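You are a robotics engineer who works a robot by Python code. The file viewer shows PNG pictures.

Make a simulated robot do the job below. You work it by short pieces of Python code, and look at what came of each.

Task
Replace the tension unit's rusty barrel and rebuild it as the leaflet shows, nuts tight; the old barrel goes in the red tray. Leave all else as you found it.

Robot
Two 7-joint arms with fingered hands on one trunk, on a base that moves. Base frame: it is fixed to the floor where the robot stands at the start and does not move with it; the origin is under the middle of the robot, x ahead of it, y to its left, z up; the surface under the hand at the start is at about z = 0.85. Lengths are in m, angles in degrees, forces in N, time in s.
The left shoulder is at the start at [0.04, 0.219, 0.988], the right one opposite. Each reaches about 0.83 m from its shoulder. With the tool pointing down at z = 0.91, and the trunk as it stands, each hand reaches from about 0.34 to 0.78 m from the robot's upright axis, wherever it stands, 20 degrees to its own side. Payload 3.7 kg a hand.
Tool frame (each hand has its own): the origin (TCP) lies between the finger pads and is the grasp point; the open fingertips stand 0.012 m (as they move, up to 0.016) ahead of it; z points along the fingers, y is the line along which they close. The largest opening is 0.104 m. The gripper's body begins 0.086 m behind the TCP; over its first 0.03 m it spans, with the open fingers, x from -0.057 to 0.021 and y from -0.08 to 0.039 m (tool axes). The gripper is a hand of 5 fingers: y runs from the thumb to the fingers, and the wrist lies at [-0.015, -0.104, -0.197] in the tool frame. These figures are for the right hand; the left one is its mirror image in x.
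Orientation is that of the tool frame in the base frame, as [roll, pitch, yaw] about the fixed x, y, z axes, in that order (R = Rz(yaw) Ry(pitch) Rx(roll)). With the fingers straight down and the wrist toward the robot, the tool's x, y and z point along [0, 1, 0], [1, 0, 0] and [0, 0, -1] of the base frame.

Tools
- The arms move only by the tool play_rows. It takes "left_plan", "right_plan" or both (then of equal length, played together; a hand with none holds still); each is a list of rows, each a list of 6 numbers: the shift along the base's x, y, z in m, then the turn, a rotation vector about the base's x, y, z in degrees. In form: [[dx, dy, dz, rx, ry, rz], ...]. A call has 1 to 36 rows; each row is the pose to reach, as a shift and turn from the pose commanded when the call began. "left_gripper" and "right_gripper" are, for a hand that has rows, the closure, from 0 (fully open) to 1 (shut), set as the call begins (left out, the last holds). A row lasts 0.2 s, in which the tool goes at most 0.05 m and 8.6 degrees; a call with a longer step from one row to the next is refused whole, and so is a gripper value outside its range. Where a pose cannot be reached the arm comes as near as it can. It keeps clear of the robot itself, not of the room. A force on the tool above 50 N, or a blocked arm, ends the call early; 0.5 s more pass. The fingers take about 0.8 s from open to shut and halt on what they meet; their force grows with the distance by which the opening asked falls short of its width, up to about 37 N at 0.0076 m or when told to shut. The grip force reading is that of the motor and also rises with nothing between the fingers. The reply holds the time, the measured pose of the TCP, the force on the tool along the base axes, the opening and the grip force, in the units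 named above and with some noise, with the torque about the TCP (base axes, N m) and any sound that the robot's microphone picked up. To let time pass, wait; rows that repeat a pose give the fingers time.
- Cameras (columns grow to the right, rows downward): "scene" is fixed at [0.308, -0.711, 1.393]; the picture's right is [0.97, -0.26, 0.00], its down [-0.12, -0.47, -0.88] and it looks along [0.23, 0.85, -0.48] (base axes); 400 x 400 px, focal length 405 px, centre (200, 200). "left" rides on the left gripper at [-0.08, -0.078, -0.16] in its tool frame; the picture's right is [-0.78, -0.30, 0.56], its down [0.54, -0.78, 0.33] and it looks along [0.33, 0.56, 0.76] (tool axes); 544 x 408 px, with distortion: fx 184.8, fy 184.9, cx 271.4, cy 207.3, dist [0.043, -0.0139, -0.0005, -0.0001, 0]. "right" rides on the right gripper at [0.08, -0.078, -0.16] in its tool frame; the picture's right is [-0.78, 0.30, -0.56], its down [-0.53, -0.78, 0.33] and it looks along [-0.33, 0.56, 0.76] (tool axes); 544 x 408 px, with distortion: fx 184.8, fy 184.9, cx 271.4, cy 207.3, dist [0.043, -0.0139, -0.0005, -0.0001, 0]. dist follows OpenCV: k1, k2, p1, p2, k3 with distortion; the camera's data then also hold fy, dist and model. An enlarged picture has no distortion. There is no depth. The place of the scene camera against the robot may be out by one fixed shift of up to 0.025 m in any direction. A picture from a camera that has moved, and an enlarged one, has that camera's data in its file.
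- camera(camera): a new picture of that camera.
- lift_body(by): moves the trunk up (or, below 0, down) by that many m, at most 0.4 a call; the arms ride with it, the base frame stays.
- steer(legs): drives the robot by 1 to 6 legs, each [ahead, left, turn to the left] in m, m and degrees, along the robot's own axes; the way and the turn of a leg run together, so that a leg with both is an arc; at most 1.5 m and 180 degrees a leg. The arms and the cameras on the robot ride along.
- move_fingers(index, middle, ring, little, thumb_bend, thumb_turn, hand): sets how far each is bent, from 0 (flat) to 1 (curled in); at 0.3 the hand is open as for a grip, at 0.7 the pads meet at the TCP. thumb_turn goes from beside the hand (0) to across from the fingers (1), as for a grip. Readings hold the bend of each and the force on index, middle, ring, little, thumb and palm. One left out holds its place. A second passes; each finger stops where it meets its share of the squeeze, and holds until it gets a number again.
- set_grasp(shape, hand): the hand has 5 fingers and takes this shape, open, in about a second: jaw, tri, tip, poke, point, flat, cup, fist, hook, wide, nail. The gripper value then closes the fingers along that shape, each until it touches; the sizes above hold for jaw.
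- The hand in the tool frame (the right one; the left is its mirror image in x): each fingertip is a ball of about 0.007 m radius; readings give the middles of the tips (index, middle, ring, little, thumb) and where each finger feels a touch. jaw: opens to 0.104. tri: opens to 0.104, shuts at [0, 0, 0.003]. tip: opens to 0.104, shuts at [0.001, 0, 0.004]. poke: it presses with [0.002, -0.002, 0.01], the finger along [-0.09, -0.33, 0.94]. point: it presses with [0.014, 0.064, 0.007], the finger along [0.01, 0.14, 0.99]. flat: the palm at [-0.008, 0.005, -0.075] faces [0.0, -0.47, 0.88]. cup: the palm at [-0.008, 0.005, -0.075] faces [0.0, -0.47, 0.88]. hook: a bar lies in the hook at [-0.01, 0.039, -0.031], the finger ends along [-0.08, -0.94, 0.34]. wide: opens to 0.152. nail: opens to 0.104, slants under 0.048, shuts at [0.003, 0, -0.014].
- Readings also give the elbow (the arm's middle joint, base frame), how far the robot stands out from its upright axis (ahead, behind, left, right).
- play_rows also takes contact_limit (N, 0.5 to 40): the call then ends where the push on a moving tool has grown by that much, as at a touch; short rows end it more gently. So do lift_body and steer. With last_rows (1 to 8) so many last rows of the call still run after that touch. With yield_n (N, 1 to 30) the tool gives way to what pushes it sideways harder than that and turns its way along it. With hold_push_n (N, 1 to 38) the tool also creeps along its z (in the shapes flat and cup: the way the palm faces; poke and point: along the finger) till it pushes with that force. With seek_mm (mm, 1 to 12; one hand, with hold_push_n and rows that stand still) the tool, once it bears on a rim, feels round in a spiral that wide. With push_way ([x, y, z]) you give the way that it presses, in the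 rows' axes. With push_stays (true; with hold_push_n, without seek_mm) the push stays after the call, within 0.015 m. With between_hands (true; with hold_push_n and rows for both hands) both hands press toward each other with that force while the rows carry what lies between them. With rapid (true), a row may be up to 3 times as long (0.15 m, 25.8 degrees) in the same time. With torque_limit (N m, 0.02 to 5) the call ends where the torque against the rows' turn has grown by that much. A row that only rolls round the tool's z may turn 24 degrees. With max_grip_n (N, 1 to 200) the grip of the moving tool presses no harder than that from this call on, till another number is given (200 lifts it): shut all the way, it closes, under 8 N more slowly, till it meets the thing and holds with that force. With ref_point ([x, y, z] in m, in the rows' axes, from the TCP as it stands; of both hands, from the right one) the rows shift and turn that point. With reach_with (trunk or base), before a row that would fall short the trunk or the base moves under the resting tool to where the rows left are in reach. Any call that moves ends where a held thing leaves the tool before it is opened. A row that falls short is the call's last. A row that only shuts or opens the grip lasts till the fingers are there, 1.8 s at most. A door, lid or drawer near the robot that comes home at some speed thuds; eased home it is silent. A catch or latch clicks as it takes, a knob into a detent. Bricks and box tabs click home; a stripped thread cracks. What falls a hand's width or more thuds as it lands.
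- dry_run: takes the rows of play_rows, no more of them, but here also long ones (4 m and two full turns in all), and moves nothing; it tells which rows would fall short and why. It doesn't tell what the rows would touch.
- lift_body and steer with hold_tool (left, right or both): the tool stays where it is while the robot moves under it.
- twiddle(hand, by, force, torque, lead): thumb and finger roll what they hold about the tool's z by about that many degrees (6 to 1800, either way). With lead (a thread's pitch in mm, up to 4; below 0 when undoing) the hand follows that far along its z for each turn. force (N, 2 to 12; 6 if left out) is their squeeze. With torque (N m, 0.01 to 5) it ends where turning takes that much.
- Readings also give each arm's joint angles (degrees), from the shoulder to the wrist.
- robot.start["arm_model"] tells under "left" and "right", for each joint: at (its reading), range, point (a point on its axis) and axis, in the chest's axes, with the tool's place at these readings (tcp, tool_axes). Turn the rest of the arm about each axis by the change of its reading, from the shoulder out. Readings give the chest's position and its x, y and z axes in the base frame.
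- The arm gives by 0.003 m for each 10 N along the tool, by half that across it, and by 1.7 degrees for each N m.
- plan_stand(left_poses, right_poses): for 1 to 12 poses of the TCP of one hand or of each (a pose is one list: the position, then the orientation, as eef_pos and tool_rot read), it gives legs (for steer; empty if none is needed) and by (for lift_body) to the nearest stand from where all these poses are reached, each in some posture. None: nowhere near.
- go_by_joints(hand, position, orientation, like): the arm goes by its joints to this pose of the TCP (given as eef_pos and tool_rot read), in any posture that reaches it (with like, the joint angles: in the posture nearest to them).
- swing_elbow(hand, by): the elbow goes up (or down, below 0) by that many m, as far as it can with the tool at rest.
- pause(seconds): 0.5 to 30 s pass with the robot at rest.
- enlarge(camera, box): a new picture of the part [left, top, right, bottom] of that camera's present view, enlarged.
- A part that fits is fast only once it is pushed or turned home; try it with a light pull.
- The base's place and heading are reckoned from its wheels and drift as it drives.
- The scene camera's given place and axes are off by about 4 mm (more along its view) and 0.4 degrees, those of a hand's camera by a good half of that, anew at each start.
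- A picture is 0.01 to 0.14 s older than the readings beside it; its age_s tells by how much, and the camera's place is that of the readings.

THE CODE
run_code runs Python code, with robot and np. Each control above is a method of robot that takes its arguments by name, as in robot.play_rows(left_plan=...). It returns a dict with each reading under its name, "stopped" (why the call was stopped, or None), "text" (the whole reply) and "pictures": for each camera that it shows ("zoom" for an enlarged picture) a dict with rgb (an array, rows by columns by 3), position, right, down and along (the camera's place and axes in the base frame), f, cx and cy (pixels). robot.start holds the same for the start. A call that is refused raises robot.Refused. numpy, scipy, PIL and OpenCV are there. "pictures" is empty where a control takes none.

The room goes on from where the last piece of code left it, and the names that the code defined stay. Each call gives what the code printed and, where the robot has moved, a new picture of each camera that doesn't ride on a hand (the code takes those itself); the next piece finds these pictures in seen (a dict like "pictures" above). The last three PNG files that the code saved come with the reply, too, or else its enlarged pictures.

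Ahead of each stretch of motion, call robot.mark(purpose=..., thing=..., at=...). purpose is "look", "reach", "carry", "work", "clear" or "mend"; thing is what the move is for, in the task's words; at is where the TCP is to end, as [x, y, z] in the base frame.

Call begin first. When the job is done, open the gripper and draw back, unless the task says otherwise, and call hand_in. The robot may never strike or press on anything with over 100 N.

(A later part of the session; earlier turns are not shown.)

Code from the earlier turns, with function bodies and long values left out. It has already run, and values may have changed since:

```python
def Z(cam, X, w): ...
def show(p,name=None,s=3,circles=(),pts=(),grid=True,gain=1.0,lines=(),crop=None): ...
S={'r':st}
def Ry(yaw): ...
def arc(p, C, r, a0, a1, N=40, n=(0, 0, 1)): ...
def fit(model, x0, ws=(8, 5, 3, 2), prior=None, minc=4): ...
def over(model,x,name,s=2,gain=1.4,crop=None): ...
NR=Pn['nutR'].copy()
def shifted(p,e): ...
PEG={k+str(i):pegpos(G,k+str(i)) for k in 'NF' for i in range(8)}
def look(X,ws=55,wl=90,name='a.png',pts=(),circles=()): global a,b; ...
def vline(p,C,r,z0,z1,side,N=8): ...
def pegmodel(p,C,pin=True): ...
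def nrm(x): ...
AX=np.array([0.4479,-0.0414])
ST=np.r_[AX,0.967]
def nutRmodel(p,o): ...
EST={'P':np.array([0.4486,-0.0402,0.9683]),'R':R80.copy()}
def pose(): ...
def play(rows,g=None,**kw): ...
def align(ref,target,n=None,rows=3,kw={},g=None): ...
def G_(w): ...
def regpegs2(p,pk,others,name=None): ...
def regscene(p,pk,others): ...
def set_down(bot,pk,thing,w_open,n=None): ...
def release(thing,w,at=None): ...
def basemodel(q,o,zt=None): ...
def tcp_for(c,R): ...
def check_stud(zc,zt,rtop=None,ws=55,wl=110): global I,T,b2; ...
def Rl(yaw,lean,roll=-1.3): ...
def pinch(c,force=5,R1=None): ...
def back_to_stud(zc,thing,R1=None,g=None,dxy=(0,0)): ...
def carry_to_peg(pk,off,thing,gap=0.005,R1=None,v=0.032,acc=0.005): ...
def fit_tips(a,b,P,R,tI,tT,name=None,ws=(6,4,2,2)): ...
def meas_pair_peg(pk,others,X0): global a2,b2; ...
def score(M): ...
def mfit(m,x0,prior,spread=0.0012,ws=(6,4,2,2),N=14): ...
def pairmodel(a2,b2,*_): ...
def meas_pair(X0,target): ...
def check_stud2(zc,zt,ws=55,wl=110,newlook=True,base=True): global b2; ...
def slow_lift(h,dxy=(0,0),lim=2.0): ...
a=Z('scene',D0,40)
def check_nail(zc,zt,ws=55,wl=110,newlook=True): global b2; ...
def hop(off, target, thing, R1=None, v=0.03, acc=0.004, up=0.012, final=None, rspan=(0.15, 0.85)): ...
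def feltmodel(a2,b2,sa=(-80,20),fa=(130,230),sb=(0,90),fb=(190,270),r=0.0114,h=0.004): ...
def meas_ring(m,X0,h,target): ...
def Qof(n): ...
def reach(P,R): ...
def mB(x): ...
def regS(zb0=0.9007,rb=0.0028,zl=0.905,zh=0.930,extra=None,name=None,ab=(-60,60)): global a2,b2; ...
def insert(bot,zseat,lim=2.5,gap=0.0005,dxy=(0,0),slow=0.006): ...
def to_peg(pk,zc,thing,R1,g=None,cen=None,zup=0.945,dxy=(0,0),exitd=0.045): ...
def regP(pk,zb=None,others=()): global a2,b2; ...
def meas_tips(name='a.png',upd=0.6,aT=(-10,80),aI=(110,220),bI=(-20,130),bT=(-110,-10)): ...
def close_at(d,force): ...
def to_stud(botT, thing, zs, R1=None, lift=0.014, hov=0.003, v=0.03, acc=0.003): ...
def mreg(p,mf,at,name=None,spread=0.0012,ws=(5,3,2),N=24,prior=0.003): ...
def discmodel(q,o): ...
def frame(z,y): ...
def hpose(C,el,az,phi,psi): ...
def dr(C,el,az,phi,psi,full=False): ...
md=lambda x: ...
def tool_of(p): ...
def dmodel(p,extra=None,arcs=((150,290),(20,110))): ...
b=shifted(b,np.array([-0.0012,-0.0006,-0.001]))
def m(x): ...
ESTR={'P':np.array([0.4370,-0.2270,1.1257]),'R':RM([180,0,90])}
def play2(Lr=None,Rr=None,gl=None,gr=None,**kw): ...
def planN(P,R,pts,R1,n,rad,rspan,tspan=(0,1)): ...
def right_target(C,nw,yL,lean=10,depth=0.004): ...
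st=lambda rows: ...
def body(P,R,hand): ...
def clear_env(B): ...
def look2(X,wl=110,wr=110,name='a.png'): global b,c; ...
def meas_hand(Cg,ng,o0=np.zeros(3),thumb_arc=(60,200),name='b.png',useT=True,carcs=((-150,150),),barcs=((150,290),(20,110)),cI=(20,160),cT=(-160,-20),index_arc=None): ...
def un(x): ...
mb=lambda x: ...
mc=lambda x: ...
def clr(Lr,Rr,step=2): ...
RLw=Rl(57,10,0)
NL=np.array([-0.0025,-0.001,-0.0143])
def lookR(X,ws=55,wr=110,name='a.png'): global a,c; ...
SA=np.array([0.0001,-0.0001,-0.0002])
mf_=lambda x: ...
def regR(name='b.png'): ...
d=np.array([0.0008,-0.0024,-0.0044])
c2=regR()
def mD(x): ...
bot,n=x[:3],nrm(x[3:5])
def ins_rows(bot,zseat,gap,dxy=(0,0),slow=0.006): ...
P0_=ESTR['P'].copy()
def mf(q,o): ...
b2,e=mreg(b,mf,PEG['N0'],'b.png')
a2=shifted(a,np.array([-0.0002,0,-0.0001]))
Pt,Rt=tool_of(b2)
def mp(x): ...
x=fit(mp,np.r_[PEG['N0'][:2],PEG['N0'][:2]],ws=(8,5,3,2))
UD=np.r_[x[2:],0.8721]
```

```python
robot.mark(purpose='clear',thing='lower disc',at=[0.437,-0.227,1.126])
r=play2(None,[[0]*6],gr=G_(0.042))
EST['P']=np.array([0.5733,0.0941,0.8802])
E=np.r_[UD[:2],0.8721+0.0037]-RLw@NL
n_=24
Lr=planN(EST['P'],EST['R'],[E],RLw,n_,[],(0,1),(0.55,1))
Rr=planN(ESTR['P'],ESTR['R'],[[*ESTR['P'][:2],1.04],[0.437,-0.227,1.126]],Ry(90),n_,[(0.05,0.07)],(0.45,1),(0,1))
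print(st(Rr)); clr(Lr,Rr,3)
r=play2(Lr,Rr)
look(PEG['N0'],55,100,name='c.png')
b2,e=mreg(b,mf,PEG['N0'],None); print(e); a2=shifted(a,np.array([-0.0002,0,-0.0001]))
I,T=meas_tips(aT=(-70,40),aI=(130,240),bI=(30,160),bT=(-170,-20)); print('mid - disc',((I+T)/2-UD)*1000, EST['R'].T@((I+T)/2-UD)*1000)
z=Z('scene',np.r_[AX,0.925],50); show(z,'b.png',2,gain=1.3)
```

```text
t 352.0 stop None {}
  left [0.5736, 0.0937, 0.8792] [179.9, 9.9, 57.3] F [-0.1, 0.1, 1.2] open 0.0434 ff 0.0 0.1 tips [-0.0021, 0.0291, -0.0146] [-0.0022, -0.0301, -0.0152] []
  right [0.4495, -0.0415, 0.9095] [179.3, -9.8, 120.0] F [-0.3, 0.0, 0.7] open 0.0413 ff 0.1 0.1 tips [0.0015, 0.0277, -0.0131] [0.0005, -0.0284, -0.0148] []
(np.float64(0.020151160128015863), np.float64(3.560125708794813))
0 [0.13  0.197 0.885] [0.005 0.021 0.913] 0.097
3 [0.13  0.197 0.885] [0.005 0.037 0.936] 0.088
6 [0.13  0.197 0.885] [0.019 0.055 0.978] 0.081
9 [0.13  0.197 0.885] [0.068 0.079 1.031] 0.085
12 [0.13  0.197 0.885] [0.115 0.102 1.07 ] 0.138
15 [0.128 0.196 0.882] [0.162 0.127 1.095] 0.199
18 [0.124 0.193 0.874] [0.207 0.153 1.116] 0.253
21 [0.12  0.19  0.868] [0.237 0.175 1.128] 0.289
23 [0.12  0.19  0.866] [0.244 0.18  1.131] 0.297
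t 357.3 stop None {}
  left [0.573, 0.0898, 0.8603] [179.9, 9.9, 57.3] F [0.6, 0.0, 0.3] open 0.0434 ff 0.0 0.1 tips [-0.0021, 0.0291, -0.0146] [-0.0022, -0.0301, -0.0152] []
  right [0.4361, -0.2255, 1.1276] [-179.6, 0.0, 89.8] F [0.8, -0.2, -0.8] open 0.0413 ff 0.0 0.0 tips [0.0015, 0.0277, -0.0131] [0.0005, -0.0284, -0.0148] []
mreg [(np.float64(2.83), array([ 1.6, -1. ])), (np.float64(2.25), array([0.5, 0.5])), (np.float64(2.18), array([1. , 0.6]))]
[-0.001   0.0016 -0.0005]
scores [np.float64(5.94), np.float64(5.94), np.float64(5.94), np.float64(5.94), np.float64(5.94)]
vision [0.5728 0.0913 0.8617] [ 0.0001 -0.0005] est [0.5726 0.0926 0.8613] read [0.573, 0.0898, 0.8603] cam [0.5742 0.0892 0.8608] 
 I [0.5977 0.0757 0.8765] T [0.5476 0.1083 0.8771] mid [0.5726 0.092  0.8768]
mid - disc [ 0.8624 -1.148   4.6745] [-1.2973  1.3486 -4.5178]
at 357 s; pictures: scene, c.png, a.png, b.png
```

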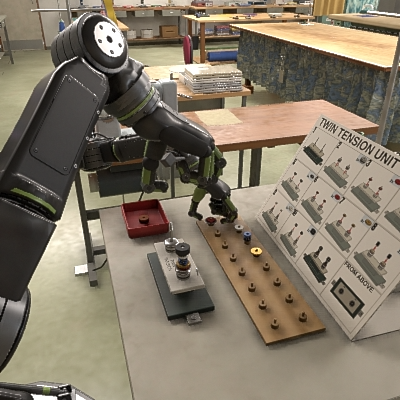

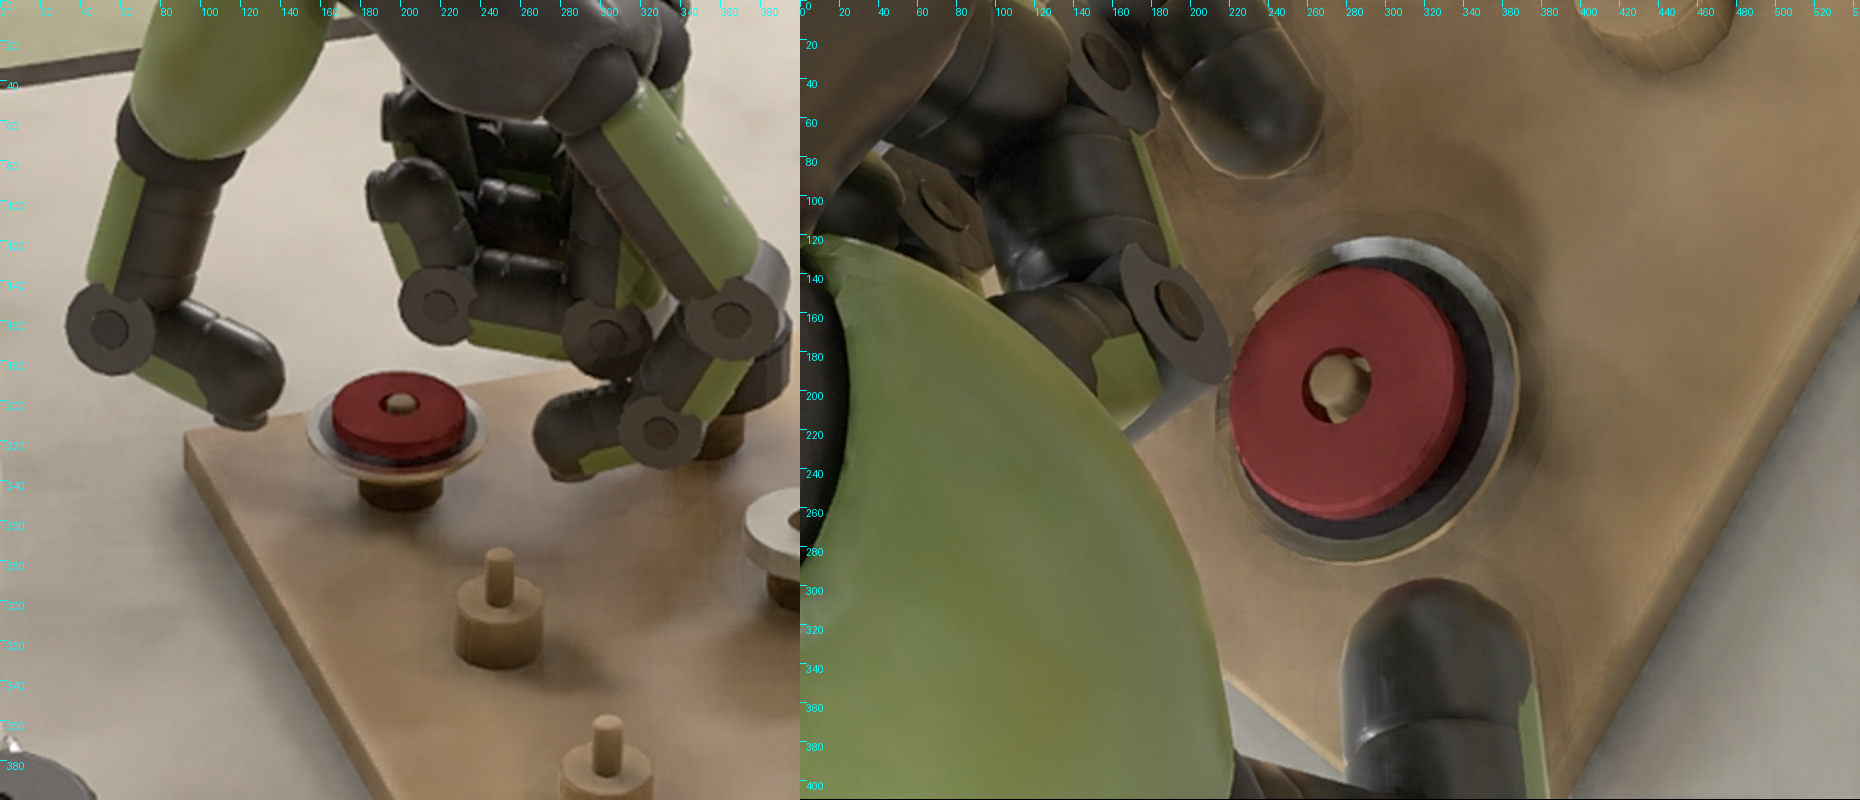

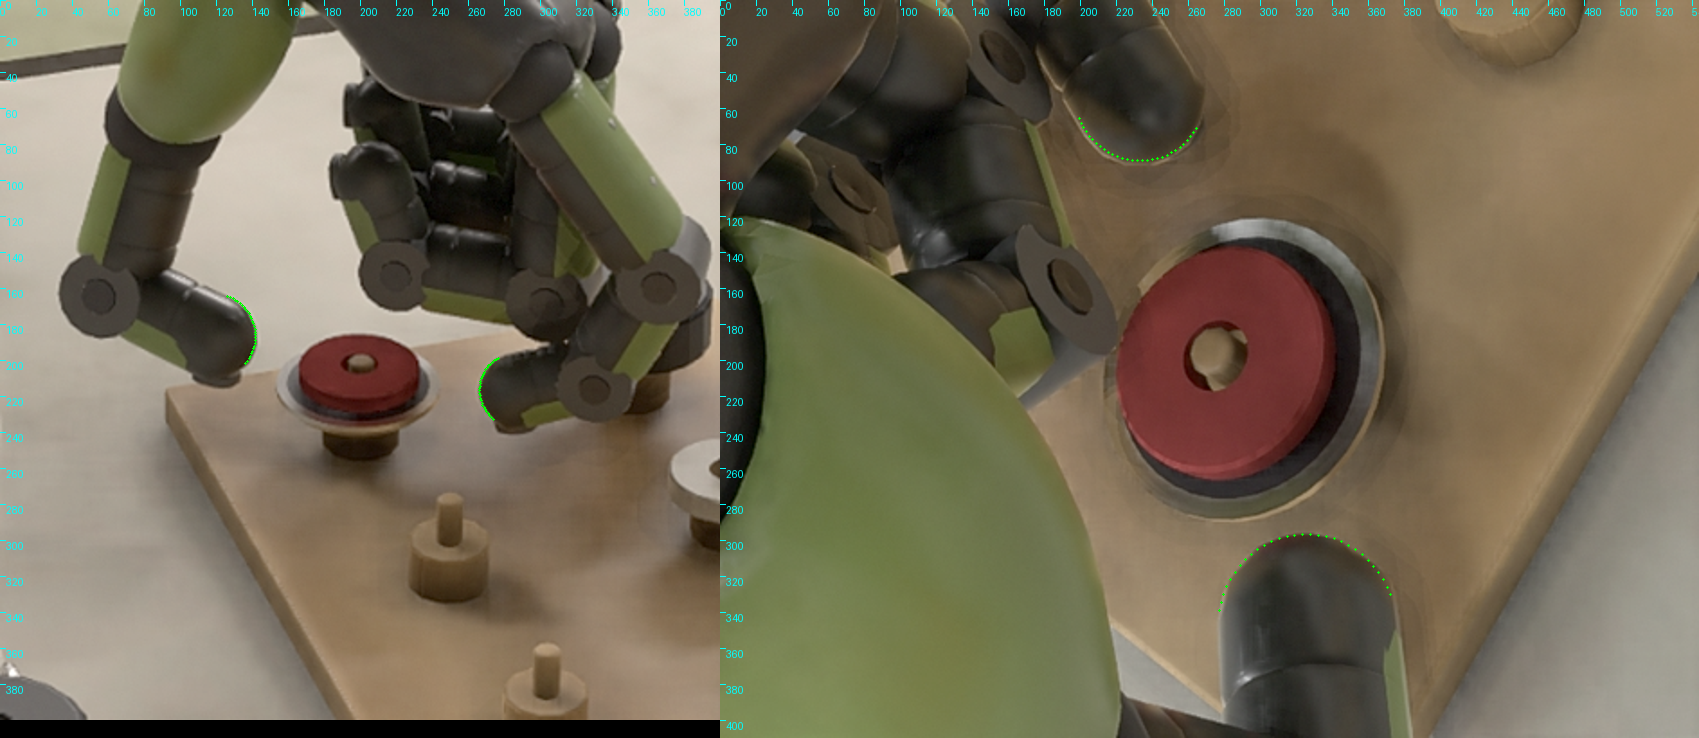

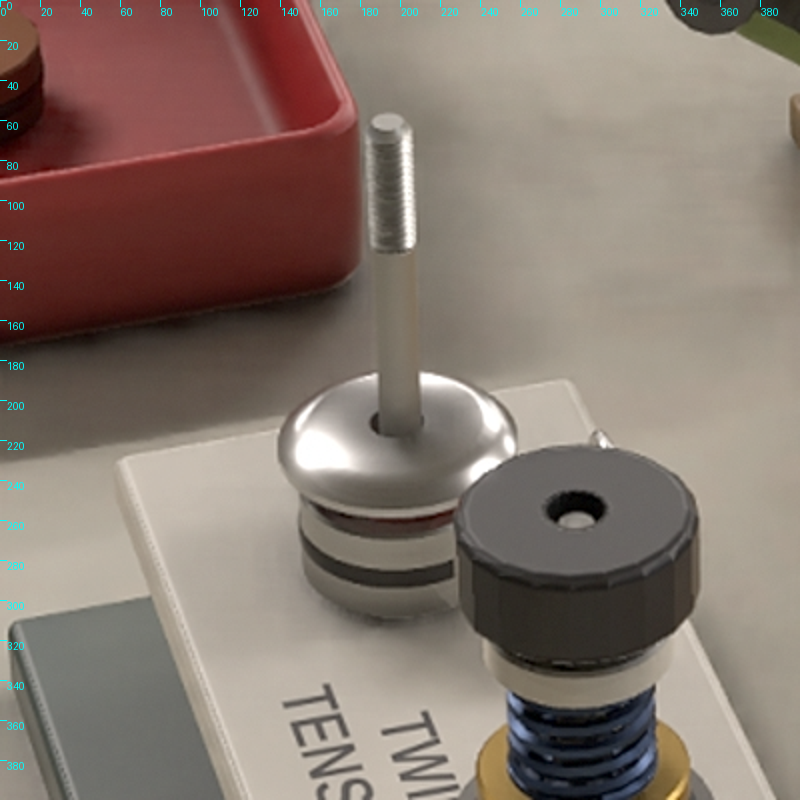

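```python
robot.mark(purpose='reach',thing='upper disc with upper felt',at=list(map(float,EST['P']+[-0.0007,0.0019,-0.0009])))
r=play([[-0.0007,0.0018,-0.0009,0,0,0]]*6,g=1.0,max_grip_n=4.5)
if r['left_finger forces'][0]<2 or r['left_finger forces'][4]<2: r=play([[0]*6]*2)
look(PEG['N0'],45,90)
```

```text
t 359.0 stop None pos [0.5729, 0.093, 0.8624] [179.8, 9.9, 57.2] F [0.5, 0.2, 3.1] open 0.0252 ff 4.4 [5.8, 0.0, 0.0, 0.0, 5.6, 0.0] 
  tips [-0.0028, 0.0194, -0.0145] [0.0088, -0.0034, -0.0538] [-0.0015, -0.0213, -0.0151] {'left_touch': [[-0.0028, 0.0145, -0.0095], None, None, None, [-0.0001, -0.0159, -0.0093]]}
at 359 s; pictures: scene, a.png
```

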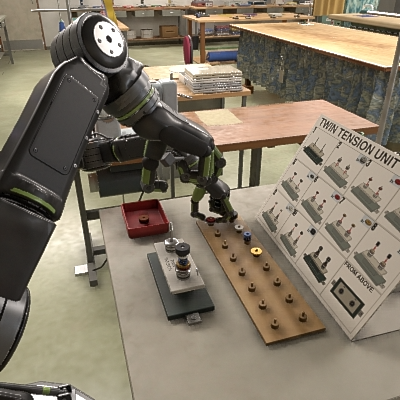

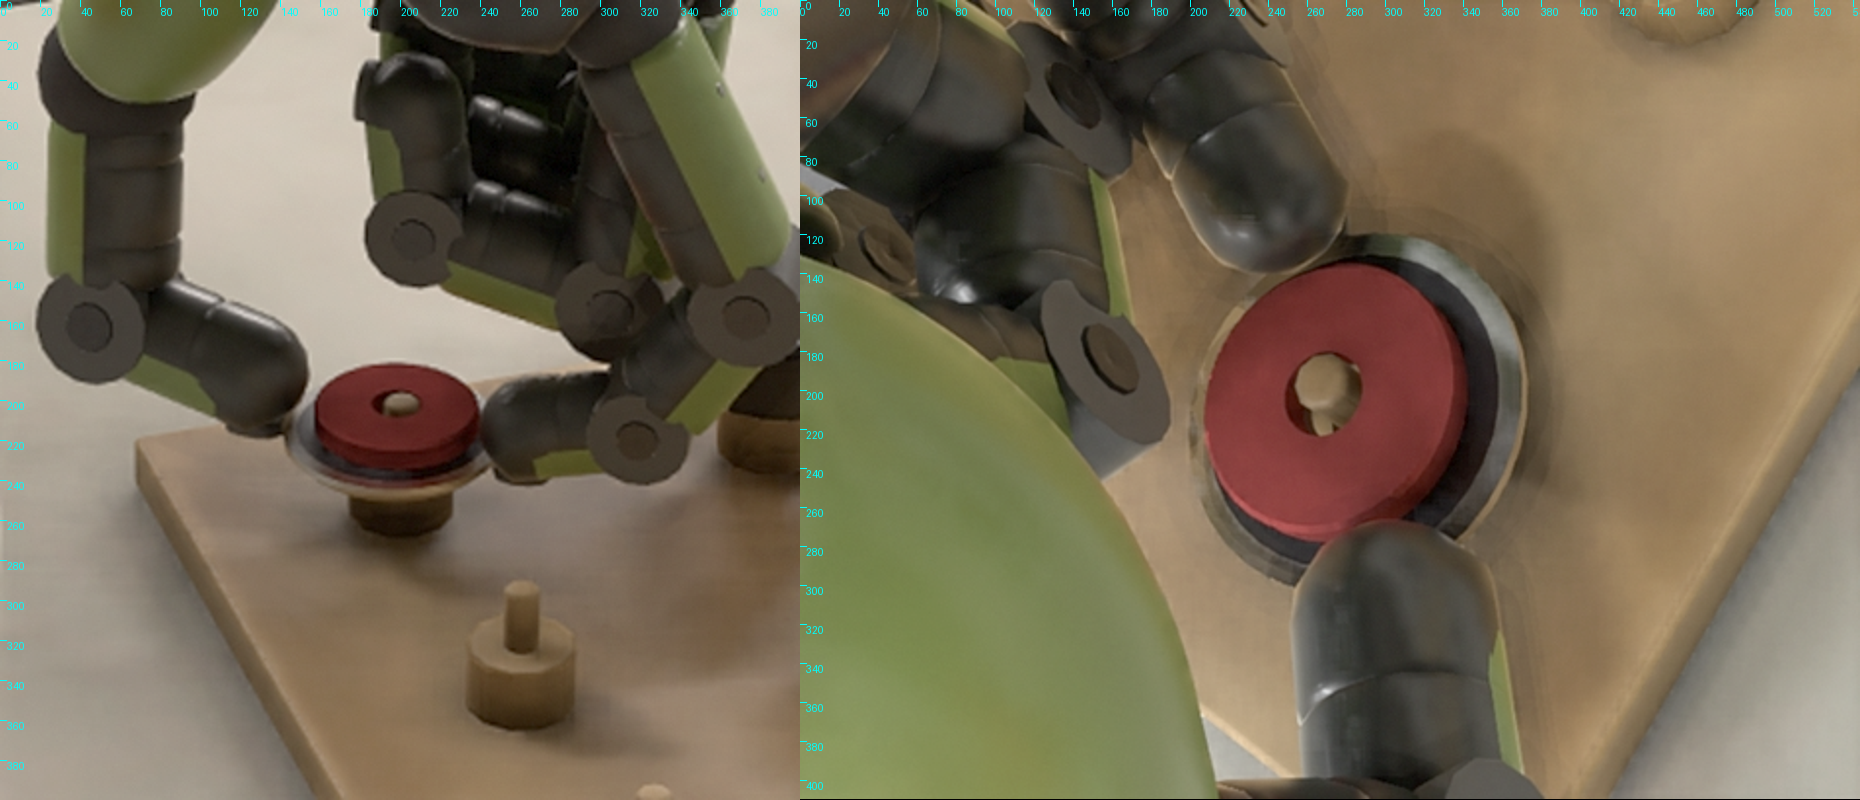

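```python
robot.mark(purpose='carry',thing='upper disc with upper felt',at=[AX[0],AX[1],0.916])
r=play([[0,0,z,0,0,0] for z in (0.0015,0.004,0.008,0.012,0.016,0.018)])
look(PEG['N0']+[0,0,0.012],55,110,name='c.png')
b2,e=mreg(b,lambda q,o:pegmodel(q,PEG['N1']+o),PEG['N1'],None); print(e); a2=shifted(a,np.array([-0.0002,0,-0.0001]))
def mpair(x):
    n=nrm(x[3:5]); D=x[:3]; F=D+n*0.0041+np.r_[x[5:7],0]
    return [(a2,arc(a2,F,0.0035,0,360,n=n),0),(b2,arc(b2,F,0.0035,0,360,n=n),0),(b2,arc(b2,F-n*0.0003,0.0113,170,260,n=n),0),(b2,arc(b2,D+np.r_[x[5:7],0]+n*0.0002,0.0113,10,80,n=n),0),(b2,arc(b2,D,0.0134,20,110,n=n),0),(b2,arc(b2,D-n*0.001,0.0157,20,110,n=n),0),
            (a2,arc(a2,F-n*0.0003,0.0114,110,250,n=n),0),(a2,arc(a2,D-n*0.0014,0.0156,-60,45,n=n),0)]
x=mfit(mpair,np.r_[UD+[0,0,0.017],0,0,0,0],[.02]*3+[.002]*2+[.0005]*2); over(mpair,x,'a.png',1.8); n=nrm(x[3:5]); print(x[:3],n,x[5:7]*1000)
Pt,Rt=tool_of(b2); print(Rt.T@(x[:3]-Pt),Pt,EST['P'])
```

```text
t 360.6 stop None pos [0.5744, 0.0938, 0.8786] [179.9, 9.9, 57.3] F [-1.3, -0.8, -0.6] open 0.0245 ff 4.1 [5.3, 0.1, 0.0, 0.0, 5.0, 0.0] 
  tips [-0.0027, 0.0186, -0.0125] [0.0089, -0.0028, -0.0565] [-0.0015, -0.0213, -0.0151] {'left_touch': [[-0.0017, 0.0137, -0.0078], None, None, None, [-0.0001, -0.0163, -0.009]]}
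mreg [(np.float64(3.97), array([-0.6, -0.8])), (np.float64(3.97), array([-0.6, -0.8])), (np.float64(3.95), array([-0.6, -0.8]))]
[-0.0009 -0.0002 -0.0004]
scores [np.float64(5.81), np.float64(5.78), np.float64(5.72), np.float64(5.72), np.float64(5.7)]
[0.5728 0.0941 0.8886] [ 0.0136 -0.0089  0.9999] [0.3426 0.3806]
[-0.0009 -0.0002 -0.0083] [0.5727 0.0935 0.8802] [0.5722 0.093  0.8785]
at 361 s; pictures: scene, c.png, a.png
```

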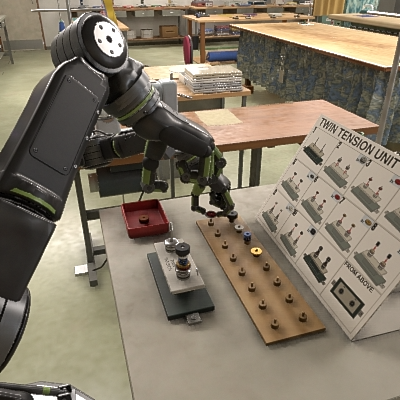

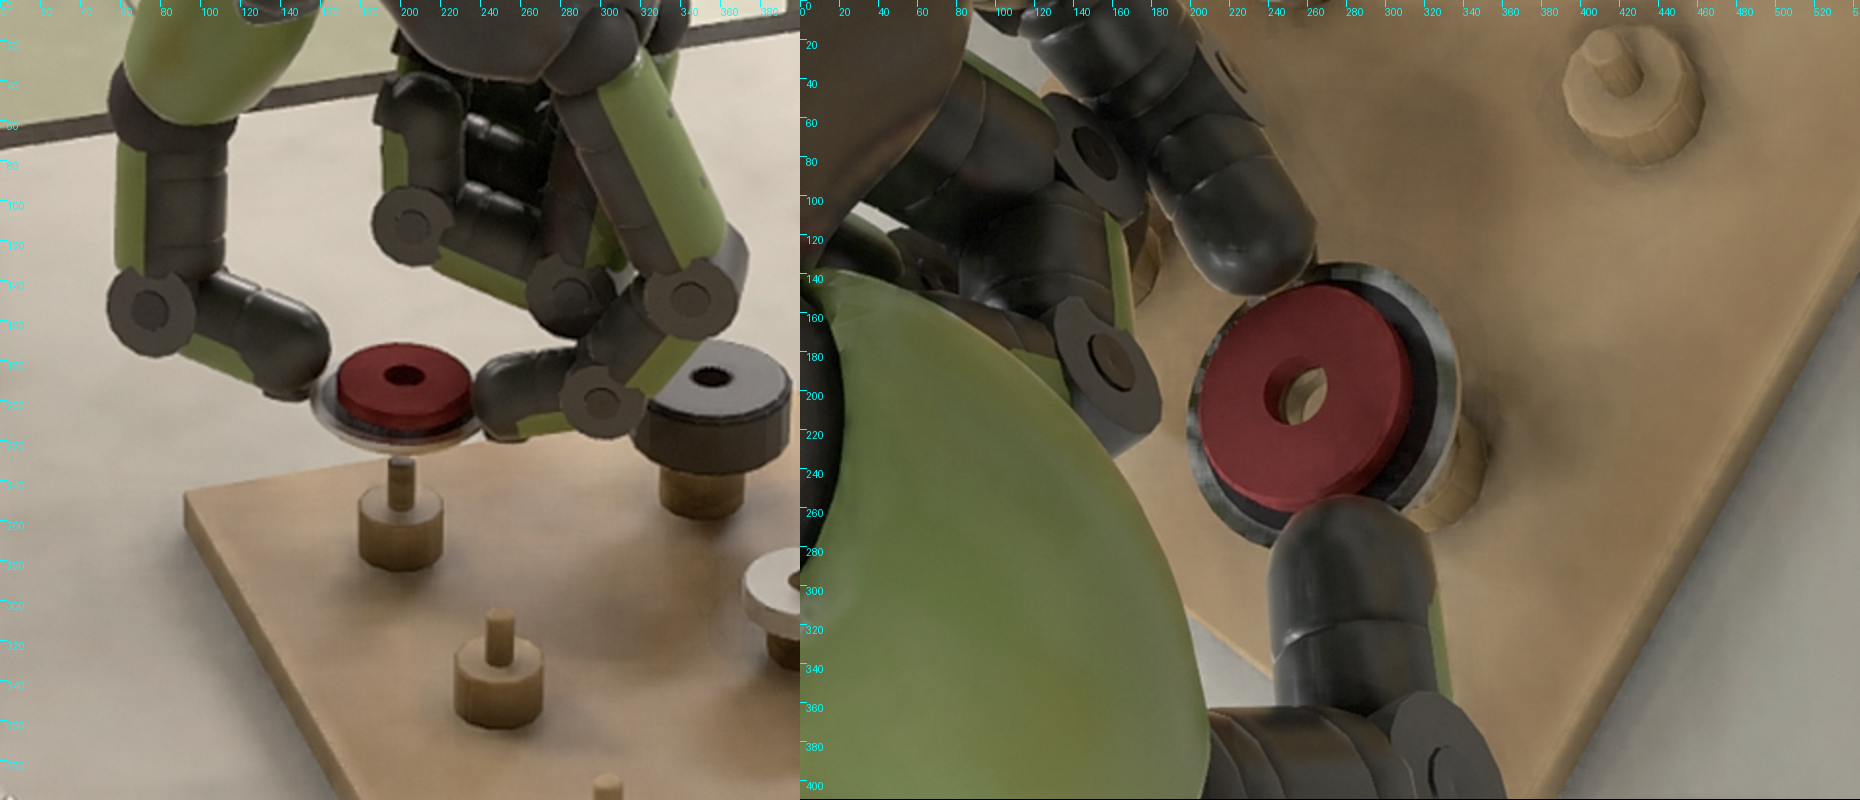

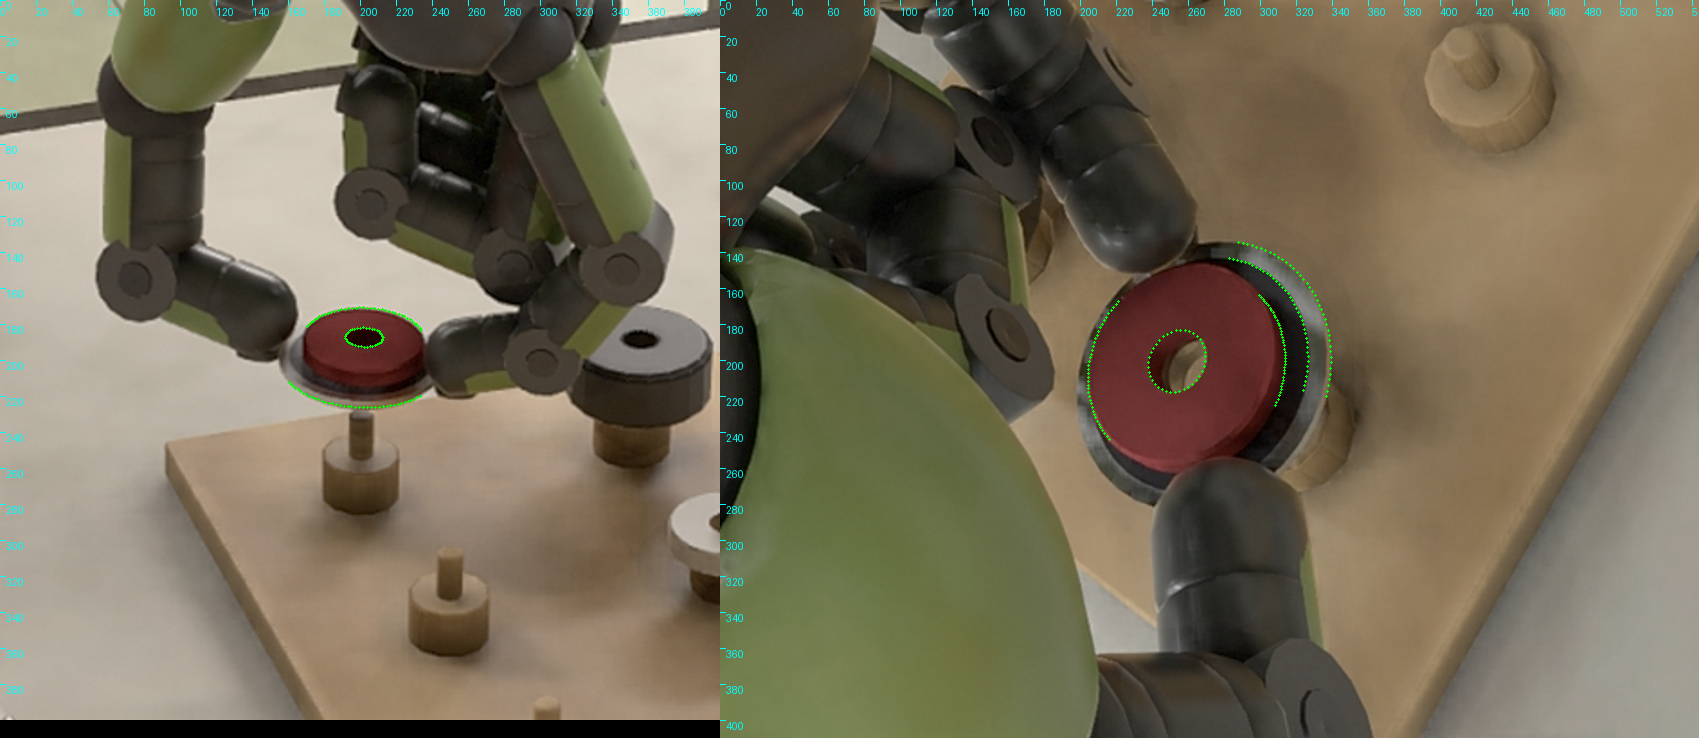

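```python
EST['P']=np.array([0.5727,0.0934,0.8793]); P,R=pose(); botT=R.T@(x[:3]-n*0.0041-P)
r=to_stud(botT,'upper disc with upper felt',0.921,lift=-0.005,hov=0.0035)
def reg3(zl,zh,extra=None,name='b.png',r_=0.0028):
    global a2,b2
    bn=Z('left',NR,70)
    def m(o):
        C=np.r_[AX,0]+o
        return nutRmodel(bn,o)+[(b,vline(b,C,r_,zl+o[2],zh+o[2],s_,N=30),0) for s_ in(1,-1)]+(extra(b,o) if extra else [])
    o=mfit(m,np.zeros(3),[.0012]*3,spread=0.0012,ws=(6,4,2,2),N=16); over(m,o,name,1.7); b2=shifted(b,-o); a2=shifted(a,SA); print('reg3',-o*1000)
look(ST+[0,0,0.004],55,110,name='c.png'); reg3(0.924,0.938)
x=mfit(mpair,np.r_[AX,0.9745,0,0,0.0003,0.0004],[.02]*3+[.002]*2+[.0005]*2); over(mpair,x,'a.png',1.8); n=nrm(x[3:5]); bot=x[:3]-n*0.0041; print('bot-ST',(bot-ST)*1000,n,'felt off',x[5:7]*1000)
```

```text
t 365.9 stop None pos [0.4482, -0.0431, 0.964] [-180.0, 9.7, 57.3] F [0.2, 0.1, -0.9] open 0.0237 ff 5.0 [5.8, 0.0, 0.0, 0.0, 5.5, 0.1] 
  tips [-0.0027, 0.0182, -0.013] [0.0089, -0.0028, -0.0565] [-0.001, -0.0221, -0.0144] {'left_touch': [[-0.0039, 0.0139, -0.0077], None, None, None, [0.0018, -0.0159, -0.0076]]}
scores [np.float64(4.65), np.float64(4.64), np.float64(4.64), np.float64(4.64), np.float64(4.62)]
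reg3 [-0.0473  1.0839  1.3218]
scores [np.float64(5.83), np.float64(5.82), np.float64(5.81), np.float64(5.81), np.float64(5.56)]
bot-ST [-0.6964  0.4968  2.0198] [-0.061   0.0174  0.998 ] felt off [0.4187 0.3599]
at 366 s; pictures: scene, c.png, b.png, a.png
```

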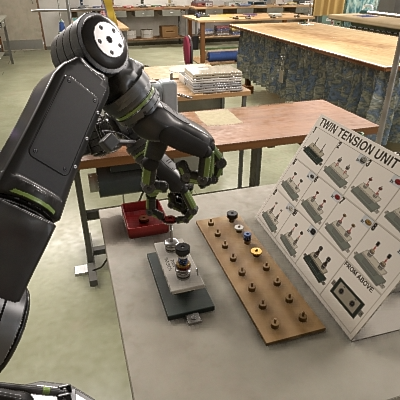

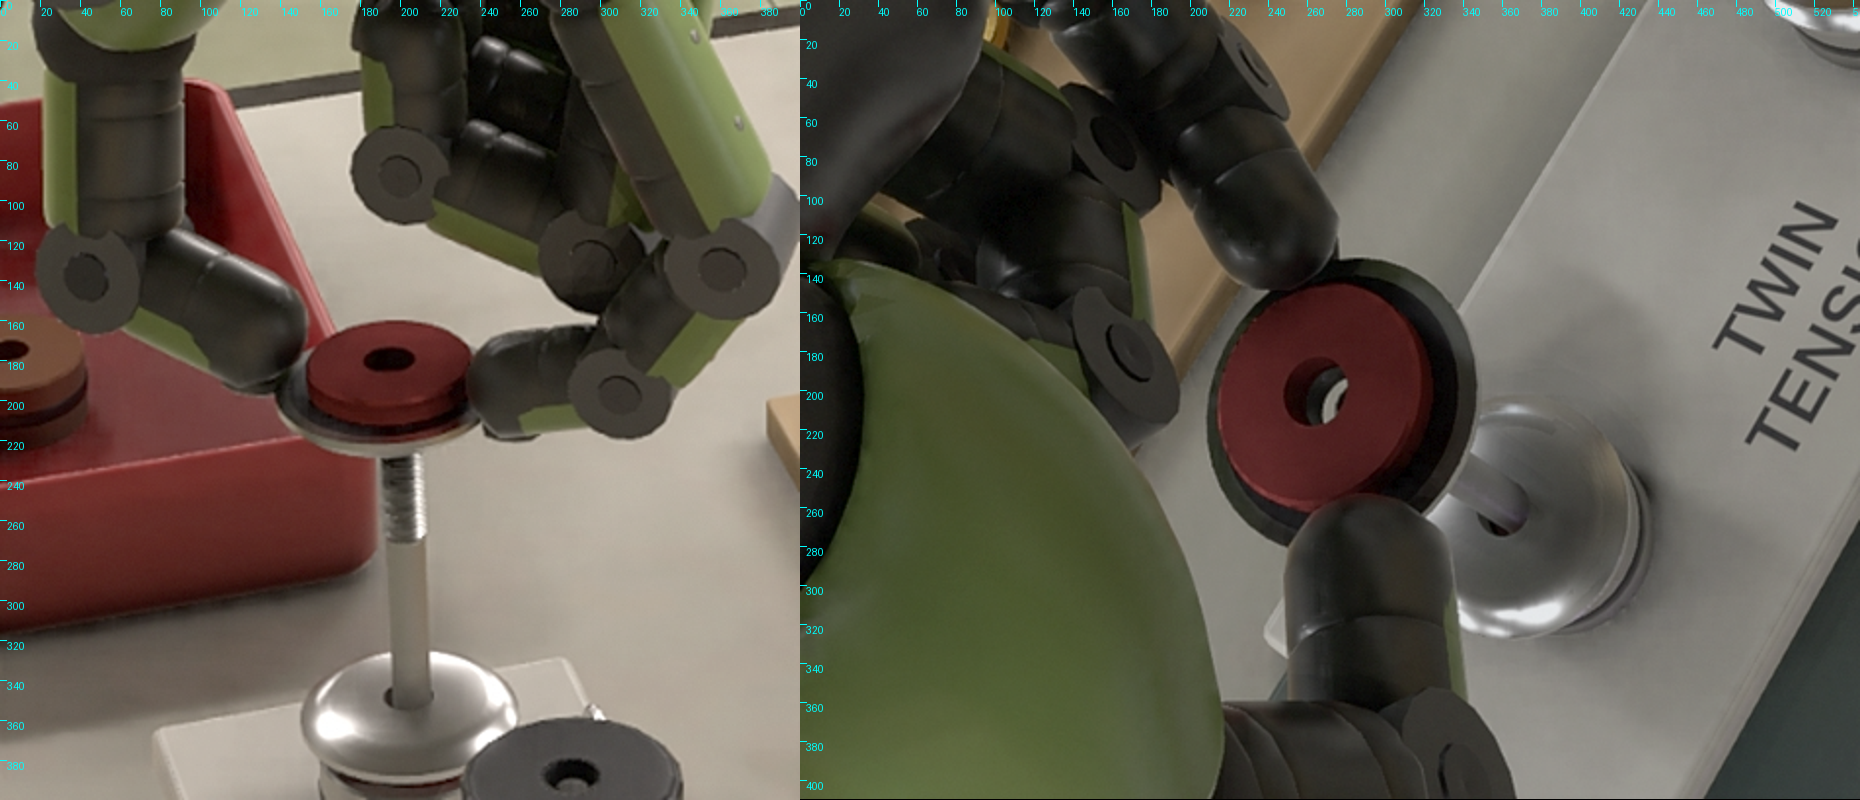

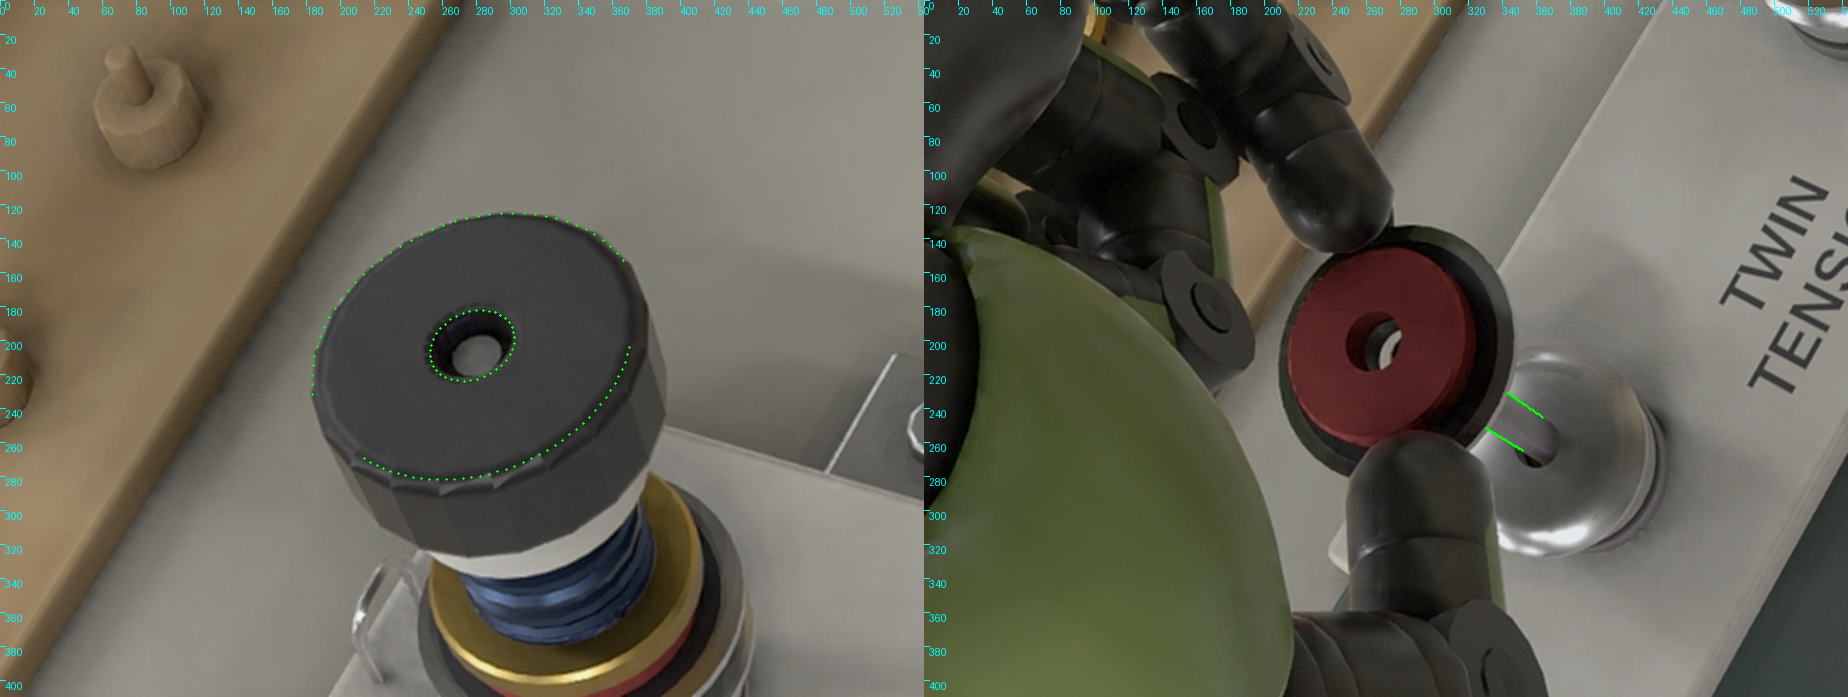

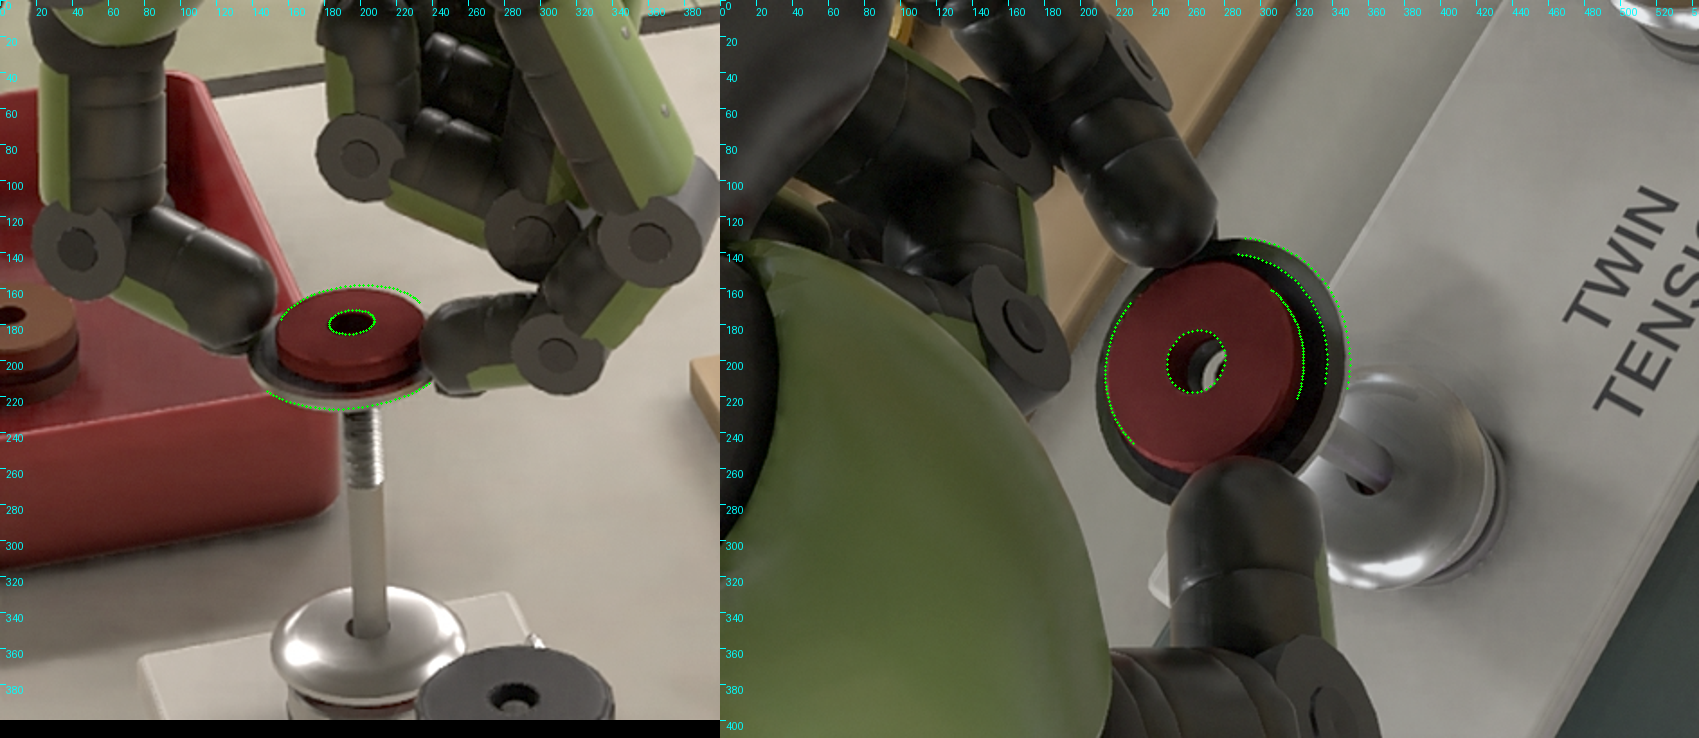

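```python
r=align(bot,ST+[0.0,-0.0001,0.0012],n,rows=3)
look(ST+[0,0,0.004],55,110,name='c.png'); reg3(0.924,0.938)
x=mfit(mpair,np.r_[AX,0.9725,0,0,0.0003,0.0004],[.02]*3+[.002]*2+[.0005]*2); over(mpair,x,'a.png',1.8); n=nrm(x[3:5]); bot=x[:3]-n*0.0041; print('bot-ST',(bot-ST)*1000,n,'felt off',x[5:7]*1000)
```

```text
t 367.1 stop None pos [0.4492, -0.0423, 0.964] [-176.7, 10.7, 57.9] F [-0.3, 0.3, 0.6] open 0.0238 ff 4.4 [6.2, 0.1, 0.0, 0.1, 6.0, 0.0] 
  tips [-0.0016, 0.0182, -0.014] [0.0089, -0.0028, -0.0565] [-0.0017, -0.0222, -0.0146] {'left_touch': [[-0.0025, 0.0136, -0.0087], None, None, None, [0.0013, -0.0164, -0.008]]}
scores [np.float64(4.31), np.float64(4.31), np.float64(4.31), np.float64(4.31), np.float64(3.38)]
reg3 [-2.1516  1.598   0.7444]
scores [np.float64(5.85), np.float64(5.84), np.float64(5.84), np.float64(5.83), np.float64(5.83)]
bot-ST [0.5991 0.8079 1.8855] [-0.0058 -0.0001  1.    ] felt off [0.4214 0.4248]
at 367 s; pictures: scene, c.png, b.png, a.png
```

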